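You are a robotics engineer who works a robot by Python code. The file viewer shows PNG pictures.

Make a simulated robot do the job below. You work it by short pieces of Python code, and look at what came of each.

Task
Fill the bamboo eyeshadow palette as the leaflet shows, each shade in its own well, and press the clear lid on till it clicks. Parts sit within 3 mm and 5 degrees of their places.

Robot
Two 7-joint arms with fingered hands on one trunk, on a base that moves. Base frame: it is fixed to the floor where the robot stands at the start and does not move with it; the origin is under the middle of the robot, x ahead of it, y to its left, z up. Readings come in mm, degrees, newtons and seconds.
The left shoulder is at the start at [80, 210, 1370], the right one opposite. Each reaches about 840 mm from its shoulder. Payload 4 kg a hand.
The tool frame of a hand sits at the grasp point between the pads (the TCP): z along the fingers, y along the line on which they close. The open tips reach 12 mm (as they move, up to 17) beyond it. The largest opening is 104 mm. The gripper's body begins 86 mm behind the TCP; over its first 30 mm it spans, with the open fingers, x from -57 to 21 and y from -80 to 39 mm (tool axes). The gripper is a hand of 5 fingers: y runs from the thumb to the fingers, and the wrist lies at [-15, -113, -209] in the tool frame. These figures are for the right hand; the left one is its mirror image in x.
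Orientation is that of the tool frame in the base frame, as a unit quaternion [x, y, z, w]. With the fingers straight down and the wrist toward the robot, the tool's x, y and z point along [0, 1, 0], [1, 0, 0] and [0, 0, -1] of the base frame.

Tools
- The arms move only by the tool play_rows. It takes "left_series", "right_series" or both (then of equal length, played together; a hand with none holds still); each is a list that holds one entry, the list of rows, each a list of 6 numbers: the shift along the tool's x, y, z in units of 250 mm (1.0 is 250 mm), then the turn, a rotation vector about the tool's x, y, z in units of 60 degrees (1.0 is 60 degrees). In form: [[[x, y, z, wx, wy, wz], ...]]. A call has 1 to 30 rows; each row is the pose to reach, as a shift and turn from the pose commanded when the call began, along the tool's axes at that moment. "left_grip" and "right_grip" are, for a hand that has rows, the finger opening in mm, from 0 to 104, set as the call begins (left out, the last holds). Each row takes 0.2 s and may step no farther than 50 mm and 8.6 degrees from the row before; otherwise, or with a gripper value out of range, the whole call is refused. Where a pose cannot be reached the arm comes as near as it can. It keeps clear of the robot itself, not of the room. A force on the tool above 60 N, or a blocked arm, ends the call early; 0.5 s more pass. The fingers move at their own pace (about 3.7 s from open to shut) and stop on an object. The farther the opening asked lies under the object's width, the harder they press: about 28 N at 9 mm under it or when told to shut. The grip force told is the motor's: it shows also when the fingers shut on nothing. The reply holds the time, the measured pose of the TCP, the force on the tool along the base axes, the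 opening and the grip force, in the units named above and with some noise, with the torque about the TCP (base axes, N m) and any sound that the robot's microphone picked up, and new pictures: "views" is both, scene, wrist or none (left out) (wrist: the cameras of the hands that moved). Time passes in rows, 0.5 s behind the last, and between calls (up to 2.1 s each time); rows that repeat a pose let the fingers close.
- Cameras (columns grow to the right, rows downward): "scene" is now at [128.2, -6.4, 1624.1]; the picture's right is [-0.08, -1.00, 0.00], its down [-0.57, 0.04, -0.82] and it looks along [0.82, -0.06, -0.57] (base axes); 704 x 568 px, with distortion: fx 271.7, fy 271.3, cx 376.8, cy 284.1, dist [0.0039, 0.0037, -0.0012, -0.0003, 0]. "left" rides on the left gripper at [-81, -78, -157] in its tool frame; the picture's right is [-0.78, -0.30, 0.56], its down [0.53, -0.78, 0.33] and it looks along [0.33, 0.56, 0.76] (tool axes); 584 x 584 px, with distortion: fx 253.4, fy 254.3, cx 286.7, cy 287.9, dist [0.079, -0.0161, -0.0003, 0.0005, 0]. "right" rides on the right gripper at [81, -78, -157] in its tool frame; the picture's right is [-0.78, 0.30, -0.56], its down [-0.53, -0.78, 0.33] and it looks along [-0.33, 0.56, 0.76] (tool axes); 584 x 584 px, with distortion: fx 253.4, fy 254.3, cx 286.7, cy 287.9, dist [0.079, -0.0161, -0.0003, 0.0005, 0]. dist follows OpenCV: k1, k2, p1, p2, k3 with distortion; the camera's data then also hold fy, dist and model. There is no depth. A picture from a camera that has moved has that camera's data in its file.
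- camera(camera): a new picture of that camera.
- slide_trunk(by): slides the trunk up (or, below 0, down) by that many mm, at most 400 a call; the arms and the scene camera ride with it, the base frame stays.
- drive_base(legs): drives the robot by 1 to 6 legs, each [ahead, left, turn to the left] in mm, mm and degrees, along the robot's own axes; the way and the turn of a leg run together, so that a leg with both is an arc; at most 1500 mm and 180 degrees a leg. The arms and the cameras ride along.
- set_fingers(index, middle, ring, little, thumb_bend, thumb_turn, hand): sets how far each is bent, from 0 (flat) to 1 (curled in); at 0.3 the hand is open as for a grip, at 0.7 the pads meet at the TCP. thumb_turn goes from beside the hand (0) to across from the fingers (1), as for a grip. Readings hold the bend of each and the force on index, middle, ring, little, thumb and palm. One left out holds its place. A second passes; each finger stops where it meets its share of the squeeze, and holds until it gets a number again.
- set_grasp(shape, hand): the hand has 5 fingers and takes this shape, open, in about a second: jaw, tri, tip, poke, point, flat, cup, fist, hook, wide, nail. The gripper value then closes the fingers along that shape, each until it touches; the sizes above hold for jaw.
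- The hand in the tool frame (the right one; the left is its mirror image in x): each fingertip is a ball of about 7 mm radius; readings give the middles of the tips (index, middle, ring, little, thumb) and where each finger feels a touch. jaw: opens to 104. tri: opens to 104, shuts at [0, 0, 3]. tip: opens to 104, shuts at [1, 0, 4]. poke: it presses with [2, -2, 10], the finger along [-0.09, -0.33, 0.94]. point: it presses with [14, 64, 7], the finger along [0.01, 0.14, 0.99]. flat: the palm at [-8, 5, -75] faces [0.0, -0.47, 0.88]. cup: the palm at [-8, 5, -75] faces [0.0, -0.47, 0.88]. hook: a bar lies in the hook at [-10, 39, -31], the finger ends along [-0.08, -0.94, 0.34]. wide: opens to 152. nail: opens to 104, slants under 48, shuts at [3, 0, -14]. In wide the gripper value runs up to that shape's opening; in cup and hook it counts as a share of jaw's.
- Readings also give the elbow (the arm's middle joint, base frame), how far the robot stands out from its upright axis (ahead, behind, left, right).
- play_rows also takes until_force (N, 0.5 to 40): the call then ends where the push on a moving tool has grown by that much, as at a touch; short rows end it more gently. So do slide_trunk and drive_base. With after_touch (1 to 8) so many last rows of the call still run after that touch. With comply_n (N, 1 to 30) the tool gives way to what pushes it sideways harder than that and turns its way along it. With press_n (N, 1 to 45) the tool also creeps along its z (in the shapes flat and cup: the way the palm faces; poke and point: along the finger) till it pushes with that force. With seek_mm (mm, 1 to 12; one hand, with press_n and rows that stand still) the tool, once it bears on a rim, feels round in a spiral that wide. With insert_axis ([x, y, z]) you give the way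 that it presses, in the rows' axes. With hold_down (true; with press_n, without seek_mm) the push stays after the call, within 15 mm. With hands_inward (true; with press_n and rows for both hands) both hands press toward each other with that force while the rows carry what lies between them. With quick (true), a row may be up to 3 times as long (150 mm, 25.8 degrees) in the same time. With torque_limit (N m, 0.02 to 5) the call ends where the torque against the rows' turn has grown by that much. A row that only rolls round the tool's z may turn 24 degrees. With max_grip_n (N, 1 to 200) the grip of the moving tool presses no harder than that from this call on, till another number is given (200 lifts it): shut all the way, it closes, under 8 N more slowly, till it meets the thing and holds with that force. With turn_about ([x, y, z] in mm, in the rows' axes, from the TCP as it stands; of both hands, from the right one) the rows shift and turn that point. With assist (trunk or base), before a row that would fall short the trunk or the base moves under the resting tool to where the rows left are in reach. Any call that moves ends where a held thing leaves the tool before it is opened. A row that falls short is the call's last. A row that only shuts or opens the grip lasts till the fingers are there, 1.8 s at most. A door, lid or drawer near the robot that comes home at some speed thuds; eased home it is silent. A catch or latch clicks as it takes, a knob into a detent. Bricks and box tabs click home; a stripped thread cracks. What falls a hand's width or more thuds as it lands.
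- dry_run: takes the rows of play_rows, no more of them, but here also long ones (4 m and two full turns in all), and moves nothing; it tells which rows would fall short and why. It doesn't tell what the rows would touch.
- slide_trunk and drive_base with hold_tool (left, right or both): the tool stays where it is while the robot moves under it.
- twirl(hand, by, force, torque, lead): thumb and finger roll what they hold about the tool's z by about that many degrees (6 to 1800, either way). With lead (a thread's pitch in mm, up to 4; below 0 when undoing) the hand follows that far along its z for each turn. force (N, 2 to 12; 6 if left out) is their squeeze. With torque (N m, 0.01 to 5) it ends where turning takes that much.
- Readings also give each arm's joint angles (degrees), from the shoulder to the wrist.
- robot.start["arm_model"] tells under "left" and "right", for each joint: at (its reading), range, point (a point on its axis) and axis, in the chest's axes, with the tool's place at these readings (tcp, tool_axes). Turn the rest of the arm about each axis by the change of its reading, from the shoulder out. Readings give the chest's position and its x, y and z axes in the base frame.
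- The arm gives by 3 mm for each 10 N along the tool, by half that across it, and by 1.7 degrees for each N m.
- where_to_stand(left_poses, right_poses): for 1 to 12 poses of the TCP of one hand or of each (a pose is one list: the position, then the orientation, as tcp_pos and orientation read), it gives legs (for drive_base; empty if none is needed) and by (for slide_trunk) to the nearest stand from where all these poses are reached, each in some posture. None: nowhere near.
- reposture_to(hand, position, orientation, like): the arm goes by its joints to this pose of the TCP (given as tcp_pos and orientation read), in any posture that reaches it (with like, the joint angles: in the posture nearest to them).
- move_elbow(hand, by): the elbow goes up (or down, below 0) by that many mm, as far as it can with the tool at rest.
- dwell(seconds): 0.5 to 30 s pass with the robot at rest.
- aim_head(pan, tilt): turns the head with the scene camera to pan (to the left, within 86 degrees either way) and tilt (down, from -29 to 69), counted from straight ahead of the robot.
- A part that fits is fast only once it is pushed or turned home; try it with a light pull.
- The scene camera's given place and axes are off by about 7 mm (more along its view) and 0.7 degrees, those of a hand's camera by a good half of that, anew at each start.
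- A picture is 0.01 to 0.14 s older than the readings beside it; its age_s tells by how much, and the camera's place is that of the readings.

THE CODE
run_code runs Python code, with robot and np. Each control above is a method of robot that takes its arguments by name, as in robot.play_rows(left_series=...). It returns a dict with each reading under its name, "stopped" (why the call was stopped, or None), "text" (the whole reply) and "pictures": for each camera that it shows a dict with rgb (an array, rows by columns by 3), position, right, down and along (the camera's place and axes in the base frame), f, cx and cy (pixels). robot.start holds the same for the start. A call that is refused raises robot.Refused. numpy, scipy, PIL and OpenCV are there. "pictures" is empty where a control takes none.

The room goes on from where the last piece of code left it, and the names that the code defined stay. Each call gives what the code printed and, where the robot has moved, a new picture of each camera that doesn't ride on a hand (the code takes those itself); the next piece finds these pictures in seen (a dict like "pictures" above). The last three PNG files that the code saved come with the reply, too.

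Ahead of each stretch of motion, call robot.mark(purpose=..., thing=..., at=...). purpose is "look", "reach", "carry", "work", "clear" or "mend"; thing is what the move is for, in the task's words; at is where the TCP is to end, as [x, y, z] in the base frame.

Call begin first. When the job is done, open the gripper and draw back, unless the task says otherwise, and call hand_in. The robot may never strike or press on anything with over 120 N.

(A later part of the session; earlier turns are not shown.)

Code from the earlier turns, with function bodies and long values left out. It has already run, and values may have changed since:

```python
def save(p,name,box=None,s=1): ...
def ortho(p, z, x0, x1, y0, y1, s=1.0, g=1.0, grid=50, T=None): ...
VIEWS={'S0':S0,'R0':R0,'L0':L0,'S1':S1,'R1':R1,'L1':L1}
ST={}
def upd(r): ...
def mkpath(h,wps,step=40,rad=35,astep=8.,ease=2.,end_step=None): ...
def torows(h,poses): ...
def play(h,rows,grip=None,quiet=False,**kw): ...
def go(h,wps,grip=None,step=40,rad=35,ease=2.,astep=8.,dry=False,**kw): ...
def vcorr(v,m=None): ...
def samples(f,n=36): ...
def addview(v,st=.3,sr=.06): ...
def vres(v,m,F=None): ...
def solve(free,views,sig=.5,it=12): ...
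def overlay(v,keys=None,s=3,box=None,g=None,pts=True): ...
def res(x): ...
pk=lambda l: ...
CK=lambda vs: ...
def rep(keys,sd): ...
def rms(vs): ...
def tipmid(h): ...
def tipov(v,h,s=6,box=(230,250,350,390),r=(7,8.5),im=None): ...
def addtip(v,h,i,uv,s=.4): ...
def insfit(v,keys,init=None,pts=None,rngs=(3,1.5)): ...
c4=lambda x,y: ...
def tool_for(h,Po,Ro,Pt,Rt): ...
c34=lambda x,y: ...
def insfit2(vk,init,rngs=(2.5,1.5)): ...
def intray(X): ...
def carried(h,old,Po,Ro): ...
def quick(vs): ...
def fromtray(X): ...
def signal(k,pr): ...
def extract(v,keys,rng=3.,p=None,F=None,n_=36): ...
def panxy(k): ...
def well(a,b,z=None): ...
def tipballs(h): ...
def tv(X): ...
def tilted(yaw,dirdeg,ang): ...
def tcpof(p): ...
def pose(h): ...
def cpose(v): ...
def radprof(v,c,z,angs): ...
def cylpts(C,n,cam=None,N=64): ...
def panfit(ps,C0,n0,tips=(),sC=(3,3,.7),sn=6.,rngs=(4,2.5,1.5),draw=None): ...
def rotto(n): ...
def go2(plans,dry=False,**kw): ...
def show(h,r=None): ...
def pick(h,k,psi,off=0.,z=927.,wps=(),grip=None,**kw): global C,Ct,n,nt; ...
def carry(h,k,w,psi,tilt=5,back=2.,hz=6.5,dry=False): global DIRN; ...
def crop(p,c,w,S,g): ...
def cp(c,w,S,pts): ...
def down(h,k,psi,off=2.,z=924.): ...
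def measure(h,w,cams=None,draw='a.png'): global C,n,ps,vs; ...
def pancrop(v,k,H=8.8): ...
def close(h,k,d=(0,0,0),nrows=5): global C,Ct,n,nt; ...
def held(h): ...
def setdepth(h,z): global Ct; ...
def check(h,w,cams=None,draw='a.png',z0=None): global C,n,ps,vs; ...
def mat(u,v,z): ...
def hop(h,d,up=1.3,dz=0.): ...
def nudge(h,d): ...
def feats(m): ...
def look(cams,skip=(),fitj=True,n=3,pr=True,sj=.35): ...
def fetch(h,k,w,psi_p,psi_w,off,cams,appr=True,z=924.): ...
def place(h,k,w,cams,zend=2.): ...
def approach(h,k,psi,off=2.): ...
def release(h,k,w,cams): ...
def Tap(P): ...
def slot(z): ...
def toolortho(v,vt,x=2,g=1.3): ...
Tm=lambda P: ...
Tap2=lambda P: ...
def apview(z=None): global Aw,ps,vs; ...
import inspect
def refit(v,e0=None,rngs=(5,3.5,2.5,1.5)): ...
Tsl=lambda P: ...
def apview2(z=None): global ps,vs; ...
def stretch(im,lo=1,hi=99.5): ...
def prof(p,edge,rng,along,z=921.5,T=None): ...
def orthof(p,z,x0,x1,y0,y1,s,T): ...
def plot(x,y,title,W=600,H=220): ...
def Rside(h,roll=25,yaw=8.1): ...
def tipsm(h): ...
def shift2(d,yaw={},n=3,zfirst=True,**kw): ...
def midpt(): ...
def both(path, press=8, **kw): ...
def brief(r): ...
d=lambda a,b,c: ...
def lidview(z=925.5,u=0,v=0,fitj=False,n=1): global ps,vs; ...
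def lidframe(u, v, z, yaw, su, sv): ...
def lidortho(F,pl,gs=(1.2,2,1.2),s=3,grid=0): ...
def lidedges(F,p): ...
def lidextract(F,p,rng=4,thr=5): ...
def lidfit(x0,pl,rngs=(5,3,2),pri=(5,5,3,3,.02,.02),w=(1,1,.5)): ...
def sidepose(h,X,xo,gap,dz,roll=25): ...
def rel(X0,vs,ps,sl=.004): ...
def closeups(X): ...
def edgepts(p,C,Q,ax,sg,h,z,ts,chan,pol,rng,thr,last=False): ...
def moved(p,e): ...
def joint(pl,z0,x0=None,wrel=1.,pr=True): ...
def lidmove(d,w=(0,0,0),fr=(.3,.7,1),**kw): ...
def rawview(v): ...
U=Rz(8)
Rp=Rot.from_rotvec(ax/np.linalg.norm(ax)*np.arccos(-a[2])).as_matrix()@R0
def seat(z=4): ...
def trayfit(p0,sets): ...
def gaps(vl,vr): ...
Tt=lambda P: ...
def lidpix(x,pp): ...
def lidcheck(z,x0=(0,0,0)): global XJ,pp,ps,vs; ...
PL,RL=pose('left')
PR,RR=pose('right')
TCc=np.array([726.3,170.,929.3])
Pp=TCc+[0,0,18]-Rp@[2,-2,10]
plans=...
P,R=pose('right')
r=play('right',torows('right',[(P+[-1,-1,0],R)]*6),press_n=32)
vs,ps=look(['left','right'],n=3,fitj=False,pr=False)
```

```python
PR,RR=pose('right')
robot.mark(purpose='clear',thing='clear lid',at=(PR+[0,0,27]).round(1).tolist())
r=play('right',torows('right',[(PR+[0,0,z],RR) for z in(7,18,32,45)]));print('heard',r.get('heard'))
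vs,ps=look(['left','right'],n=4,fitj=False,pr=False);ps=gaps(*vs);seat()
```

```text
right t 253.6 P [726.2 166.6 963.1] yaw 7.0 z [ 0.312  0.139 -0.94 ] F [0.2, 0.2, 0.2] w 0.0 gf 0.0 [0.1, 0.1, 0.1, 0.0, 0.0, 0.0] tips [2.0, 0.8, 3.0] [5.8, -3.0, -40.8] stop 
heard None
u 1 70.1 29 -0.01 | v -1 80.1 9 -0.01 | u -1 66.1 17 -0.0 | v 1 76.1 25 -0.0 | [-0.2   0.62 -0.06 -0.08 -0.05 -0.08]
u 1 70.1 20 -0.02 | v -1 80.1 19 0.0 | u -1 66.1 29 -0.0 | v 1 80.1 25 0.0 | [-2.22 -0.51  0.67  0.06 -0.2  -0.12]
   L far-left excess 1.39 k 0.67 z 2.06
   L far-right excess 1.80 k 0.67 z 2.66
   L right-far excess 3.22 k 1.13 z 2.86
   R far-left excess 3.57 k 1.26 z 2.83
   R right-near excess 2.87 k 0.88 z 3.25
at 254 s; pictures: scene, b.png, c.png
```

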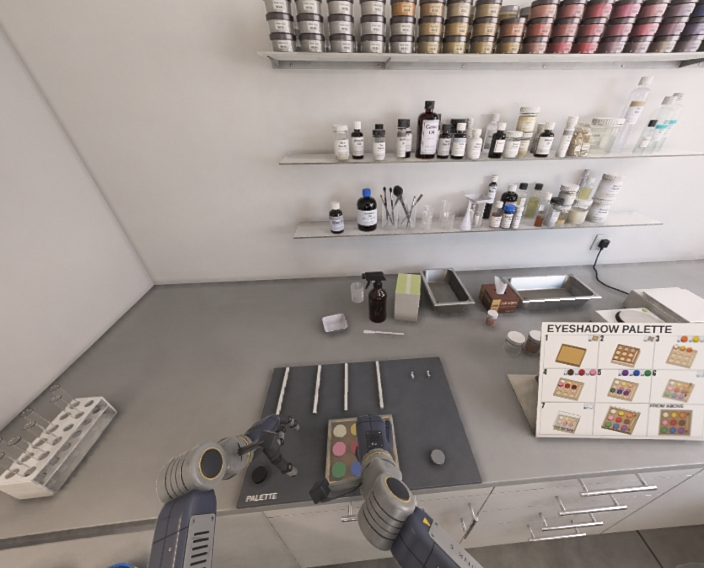

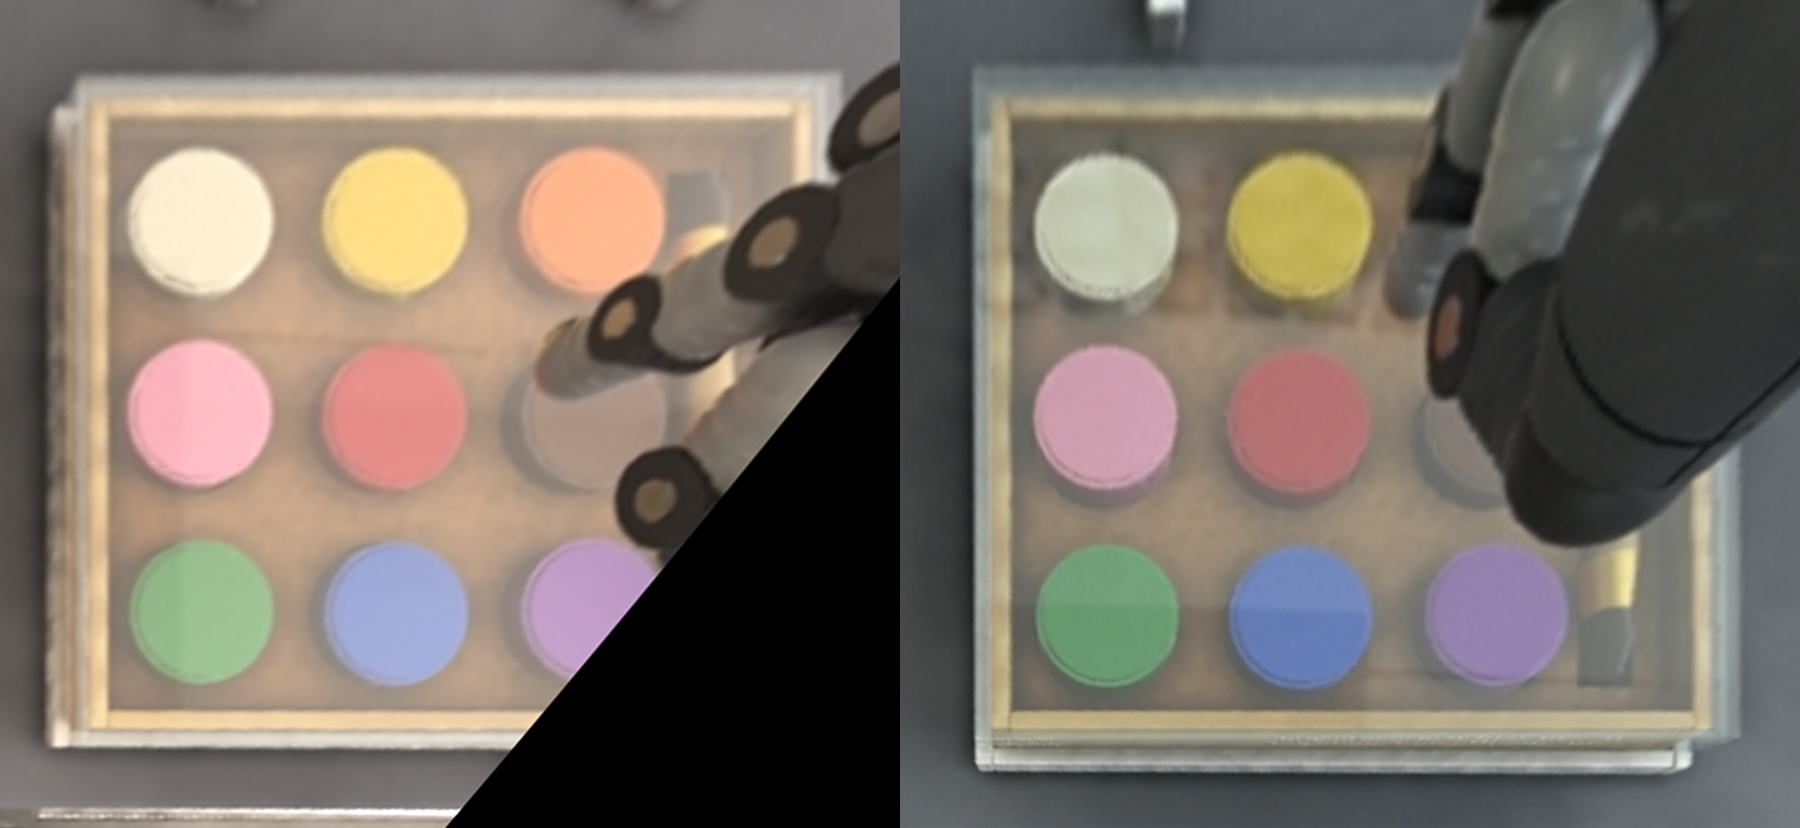

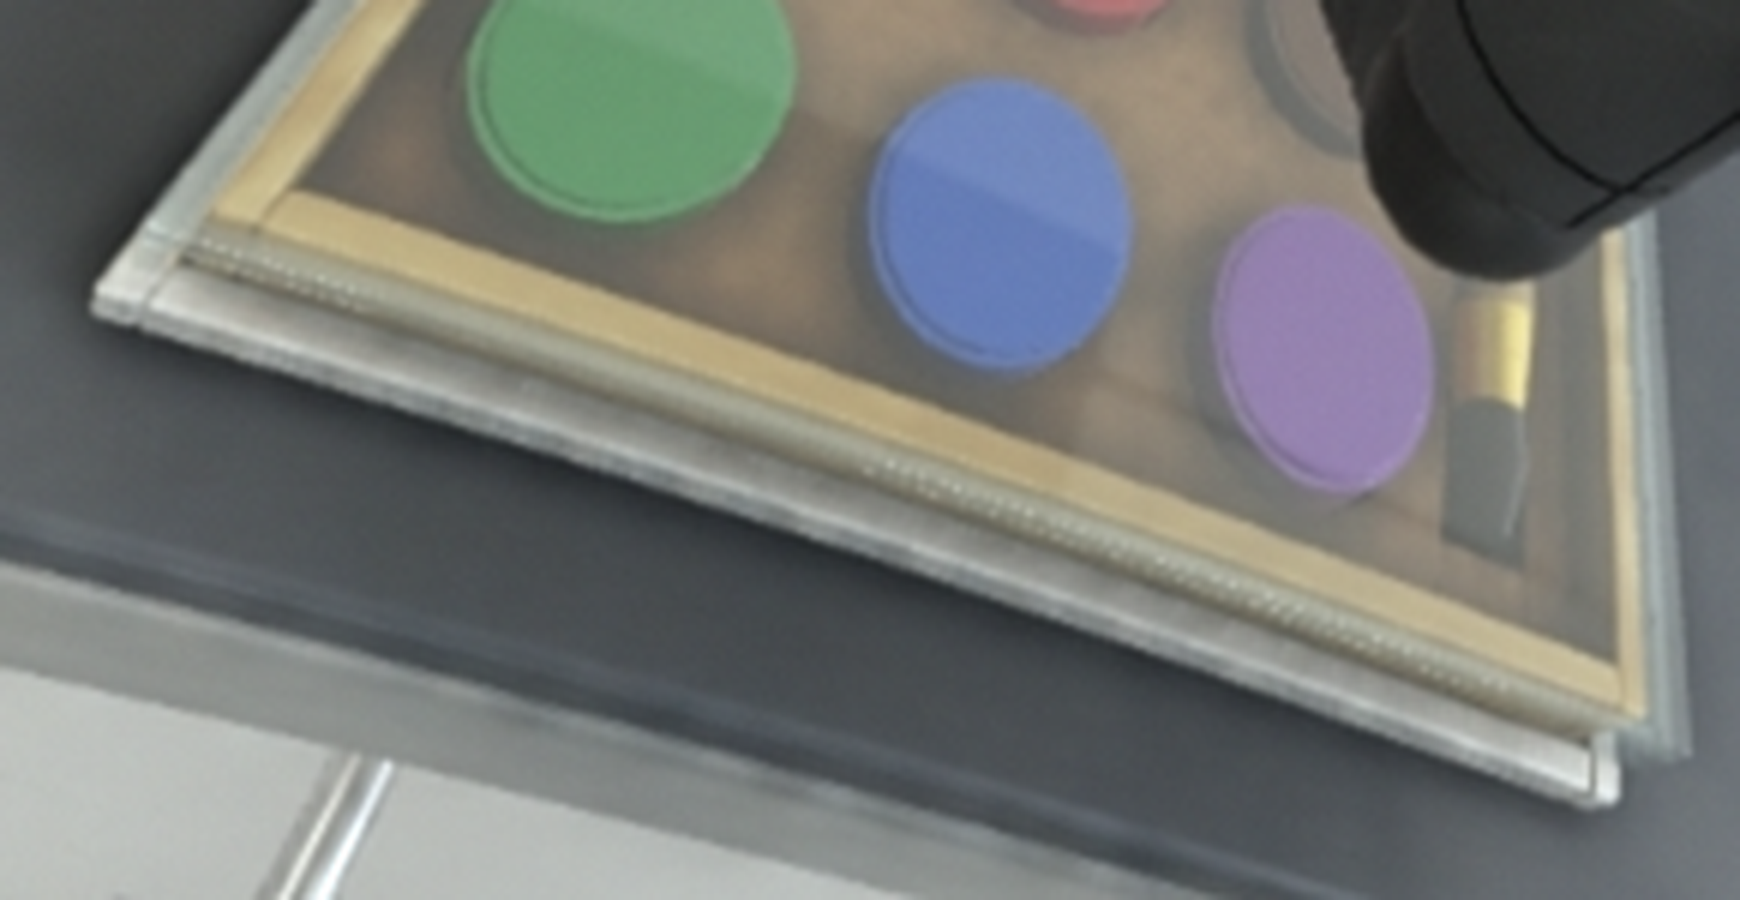

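```python
PL,RL=pose('left');PR,RR=pose('right')
tR=mat(-30,-130,1060);tL=mat(-30,215,1060)
plans={'left':([(tL,RL)],104,0,dict(step=25)),'right':([(PR+[0,0,45],RR),(tR,RR)],104,0,dict(step=35,rad=35))}
print(go2(plans,dry=True))
robot.mark(purpose='clear',thing='eyeshadow palette',at=tR.round(1).tolist())
r=go2(plans);print('heard',r.get('heard'))
if ST['right_width']<20:
    r=upd(robot.set_grasp(shape='jaw',hand='right'));print('heard',r.get('heard'));show('right')
vs,ps=look(['left','right','scene'],n=5,fitj=False,pr=False)
save(np.hstack([ortho(p,922,-95,95,-105,105,3,g=g,grid=0,T=Tm) for p,g in zip(ps,(1.1,2,1.2))]),'a.png')
save(ortho(ps[2],917,-120,280,-280,280,2,g=1.2,grid=50,T=Tm),'b.png')
print(tv(np.array([717,-13.4,0])-mat(0,0,0)),tv(np.array([656.8,396.5,0])-mat(0,0,0)))
```

```text
({'left': 7, 'right': 7}, 'every row is in reach\nleft fingertips at the last pose, as now bent (base frame): [[717.0, 382.0, 1056.0], [662.0, 406.0, 1099.0], [654.0, 423.0, 1100.0], [650.0, 436.0, 1101.0], [621.0, 358.0, 1064.0]]\nright fingertips at the last pose, as now bent (base frame): [[716.0, 41.0, 1057.0], [697.0, 22.0, 1102.0], [695.0, 5.0, 1107.0], [692.0, -8.0, 1111.0], [698.0, 38.0, 1098.0]]')
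left t 255.5 P [ 667.4  380.1 1058.5] yaw 12.0 z [ 0.036 -0.423 -0.905] F [0.0, 0.6, -0.2] w 96.7 gf 0.1 [0.0, 0.0, 0.0, 0.0, 0.0, 0.1] tips [-0.1, 58.4, 1.9] [-0.9, -59.9, 2.1] stop 
right t 255.5 P [ 716.1   38.6 1059.1] yaw 6.9 z [ 0.313  0.138 -0.94 ] F [-0.8, 0.0, -0.3] w 0.0 gf 0.0 [0.0, 0.0, 0.0, 0.1, 0.0, 0.0] tips [2.0, 0.8, 3.0] [5.8, -3.0, -40.8] stop 
heard None
heard None
right t 256.6 P [ 716.    38.7 1058.8] yaw 6.9 z [ 0.312  0.138 -0.94 ] F [-0.6, -0.6, 0.1] w 96.5 gf 0.2 [0.0, 0.1, 0.1, 0.1, 0.1, 0.1] tips [5.7, 56.7, 3.1] [0.6, -56.0, 3.2] stop 
[ -35.36153727 -180.21989813    0.        ] [-37.39630667 234.07216034   0.        ]
at 258 s; pictures: scene, a.png, b.png
```

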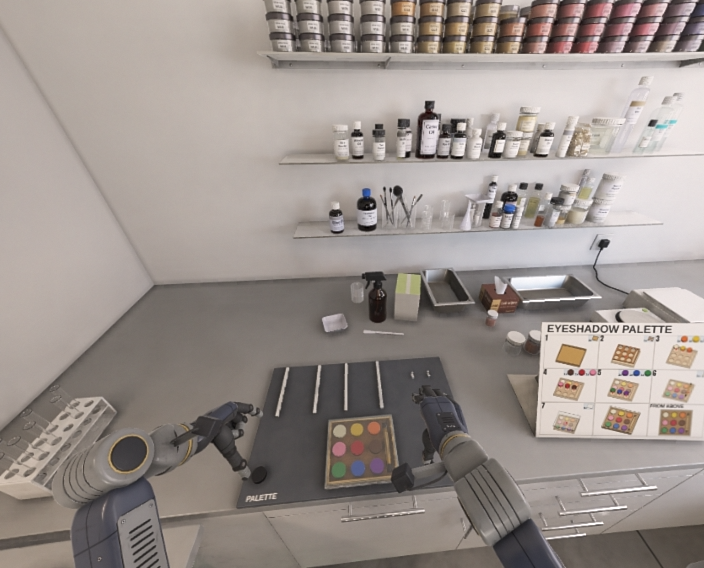

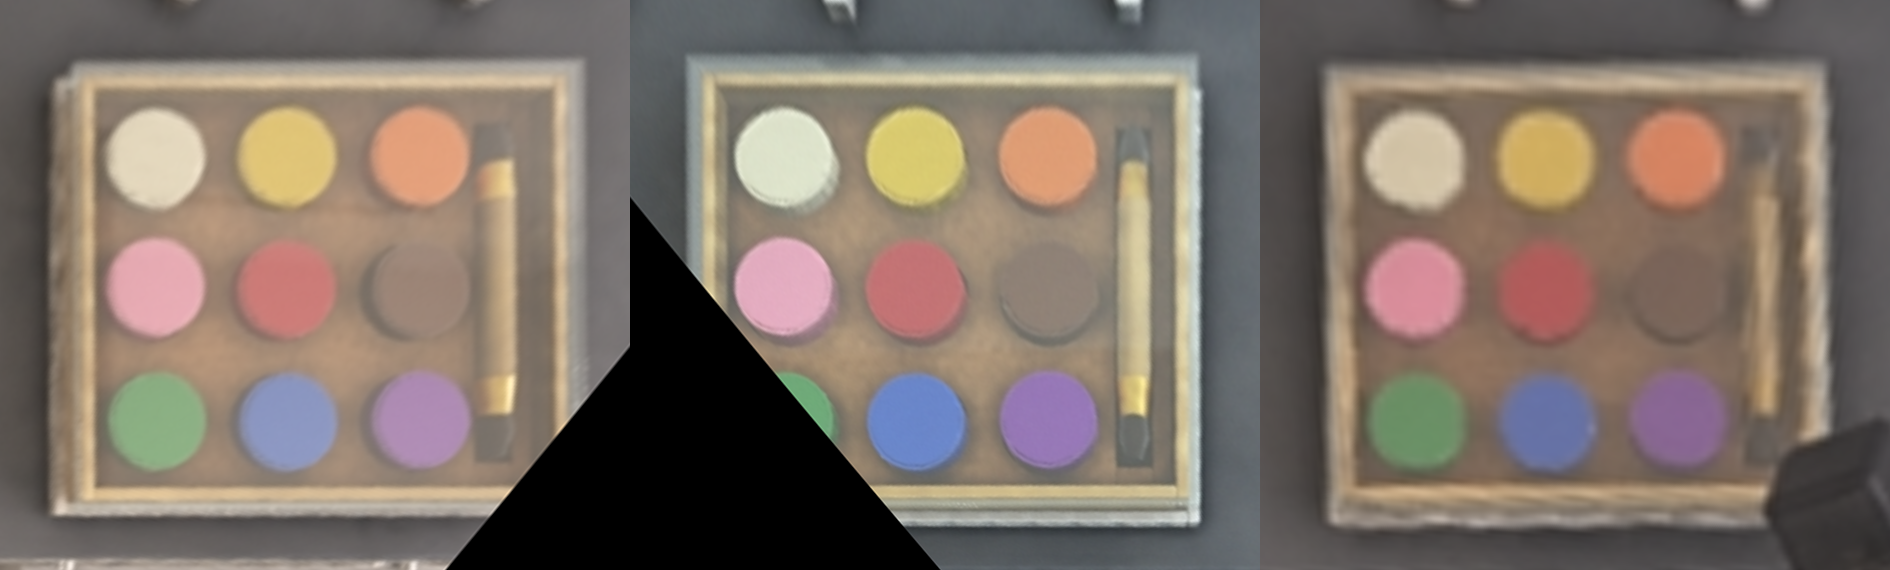

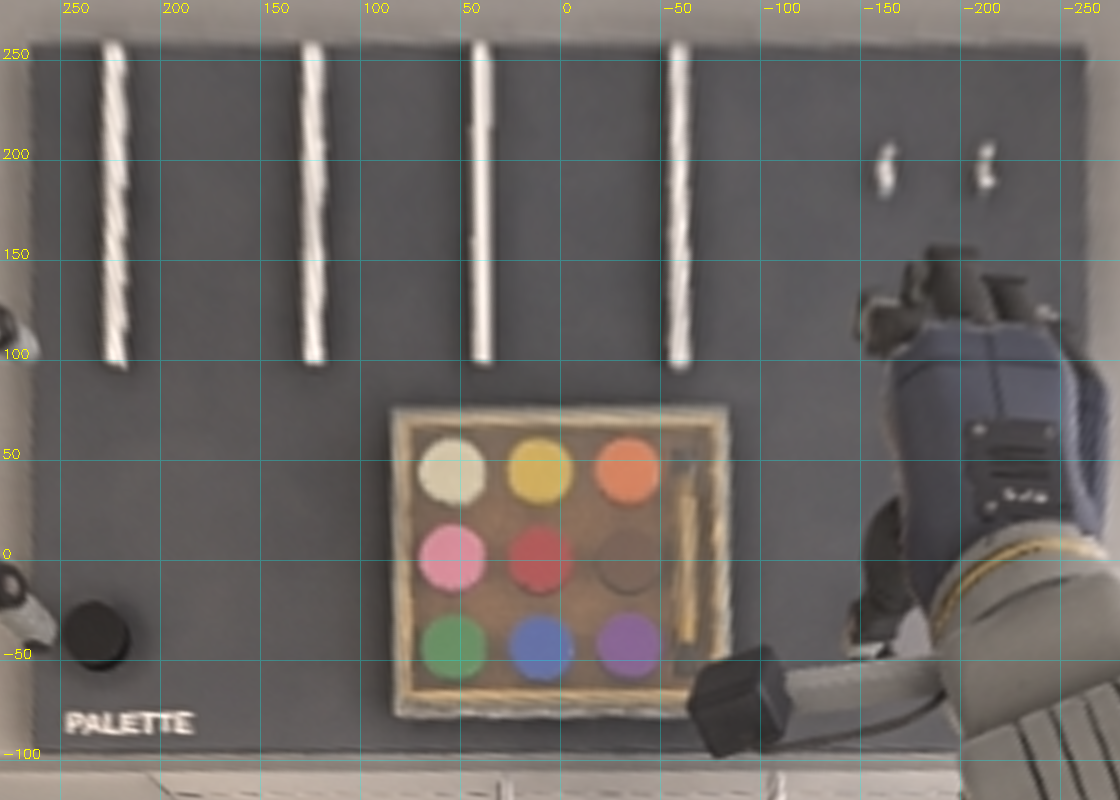

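Request:
hand_in()

```text
Handed in.
```

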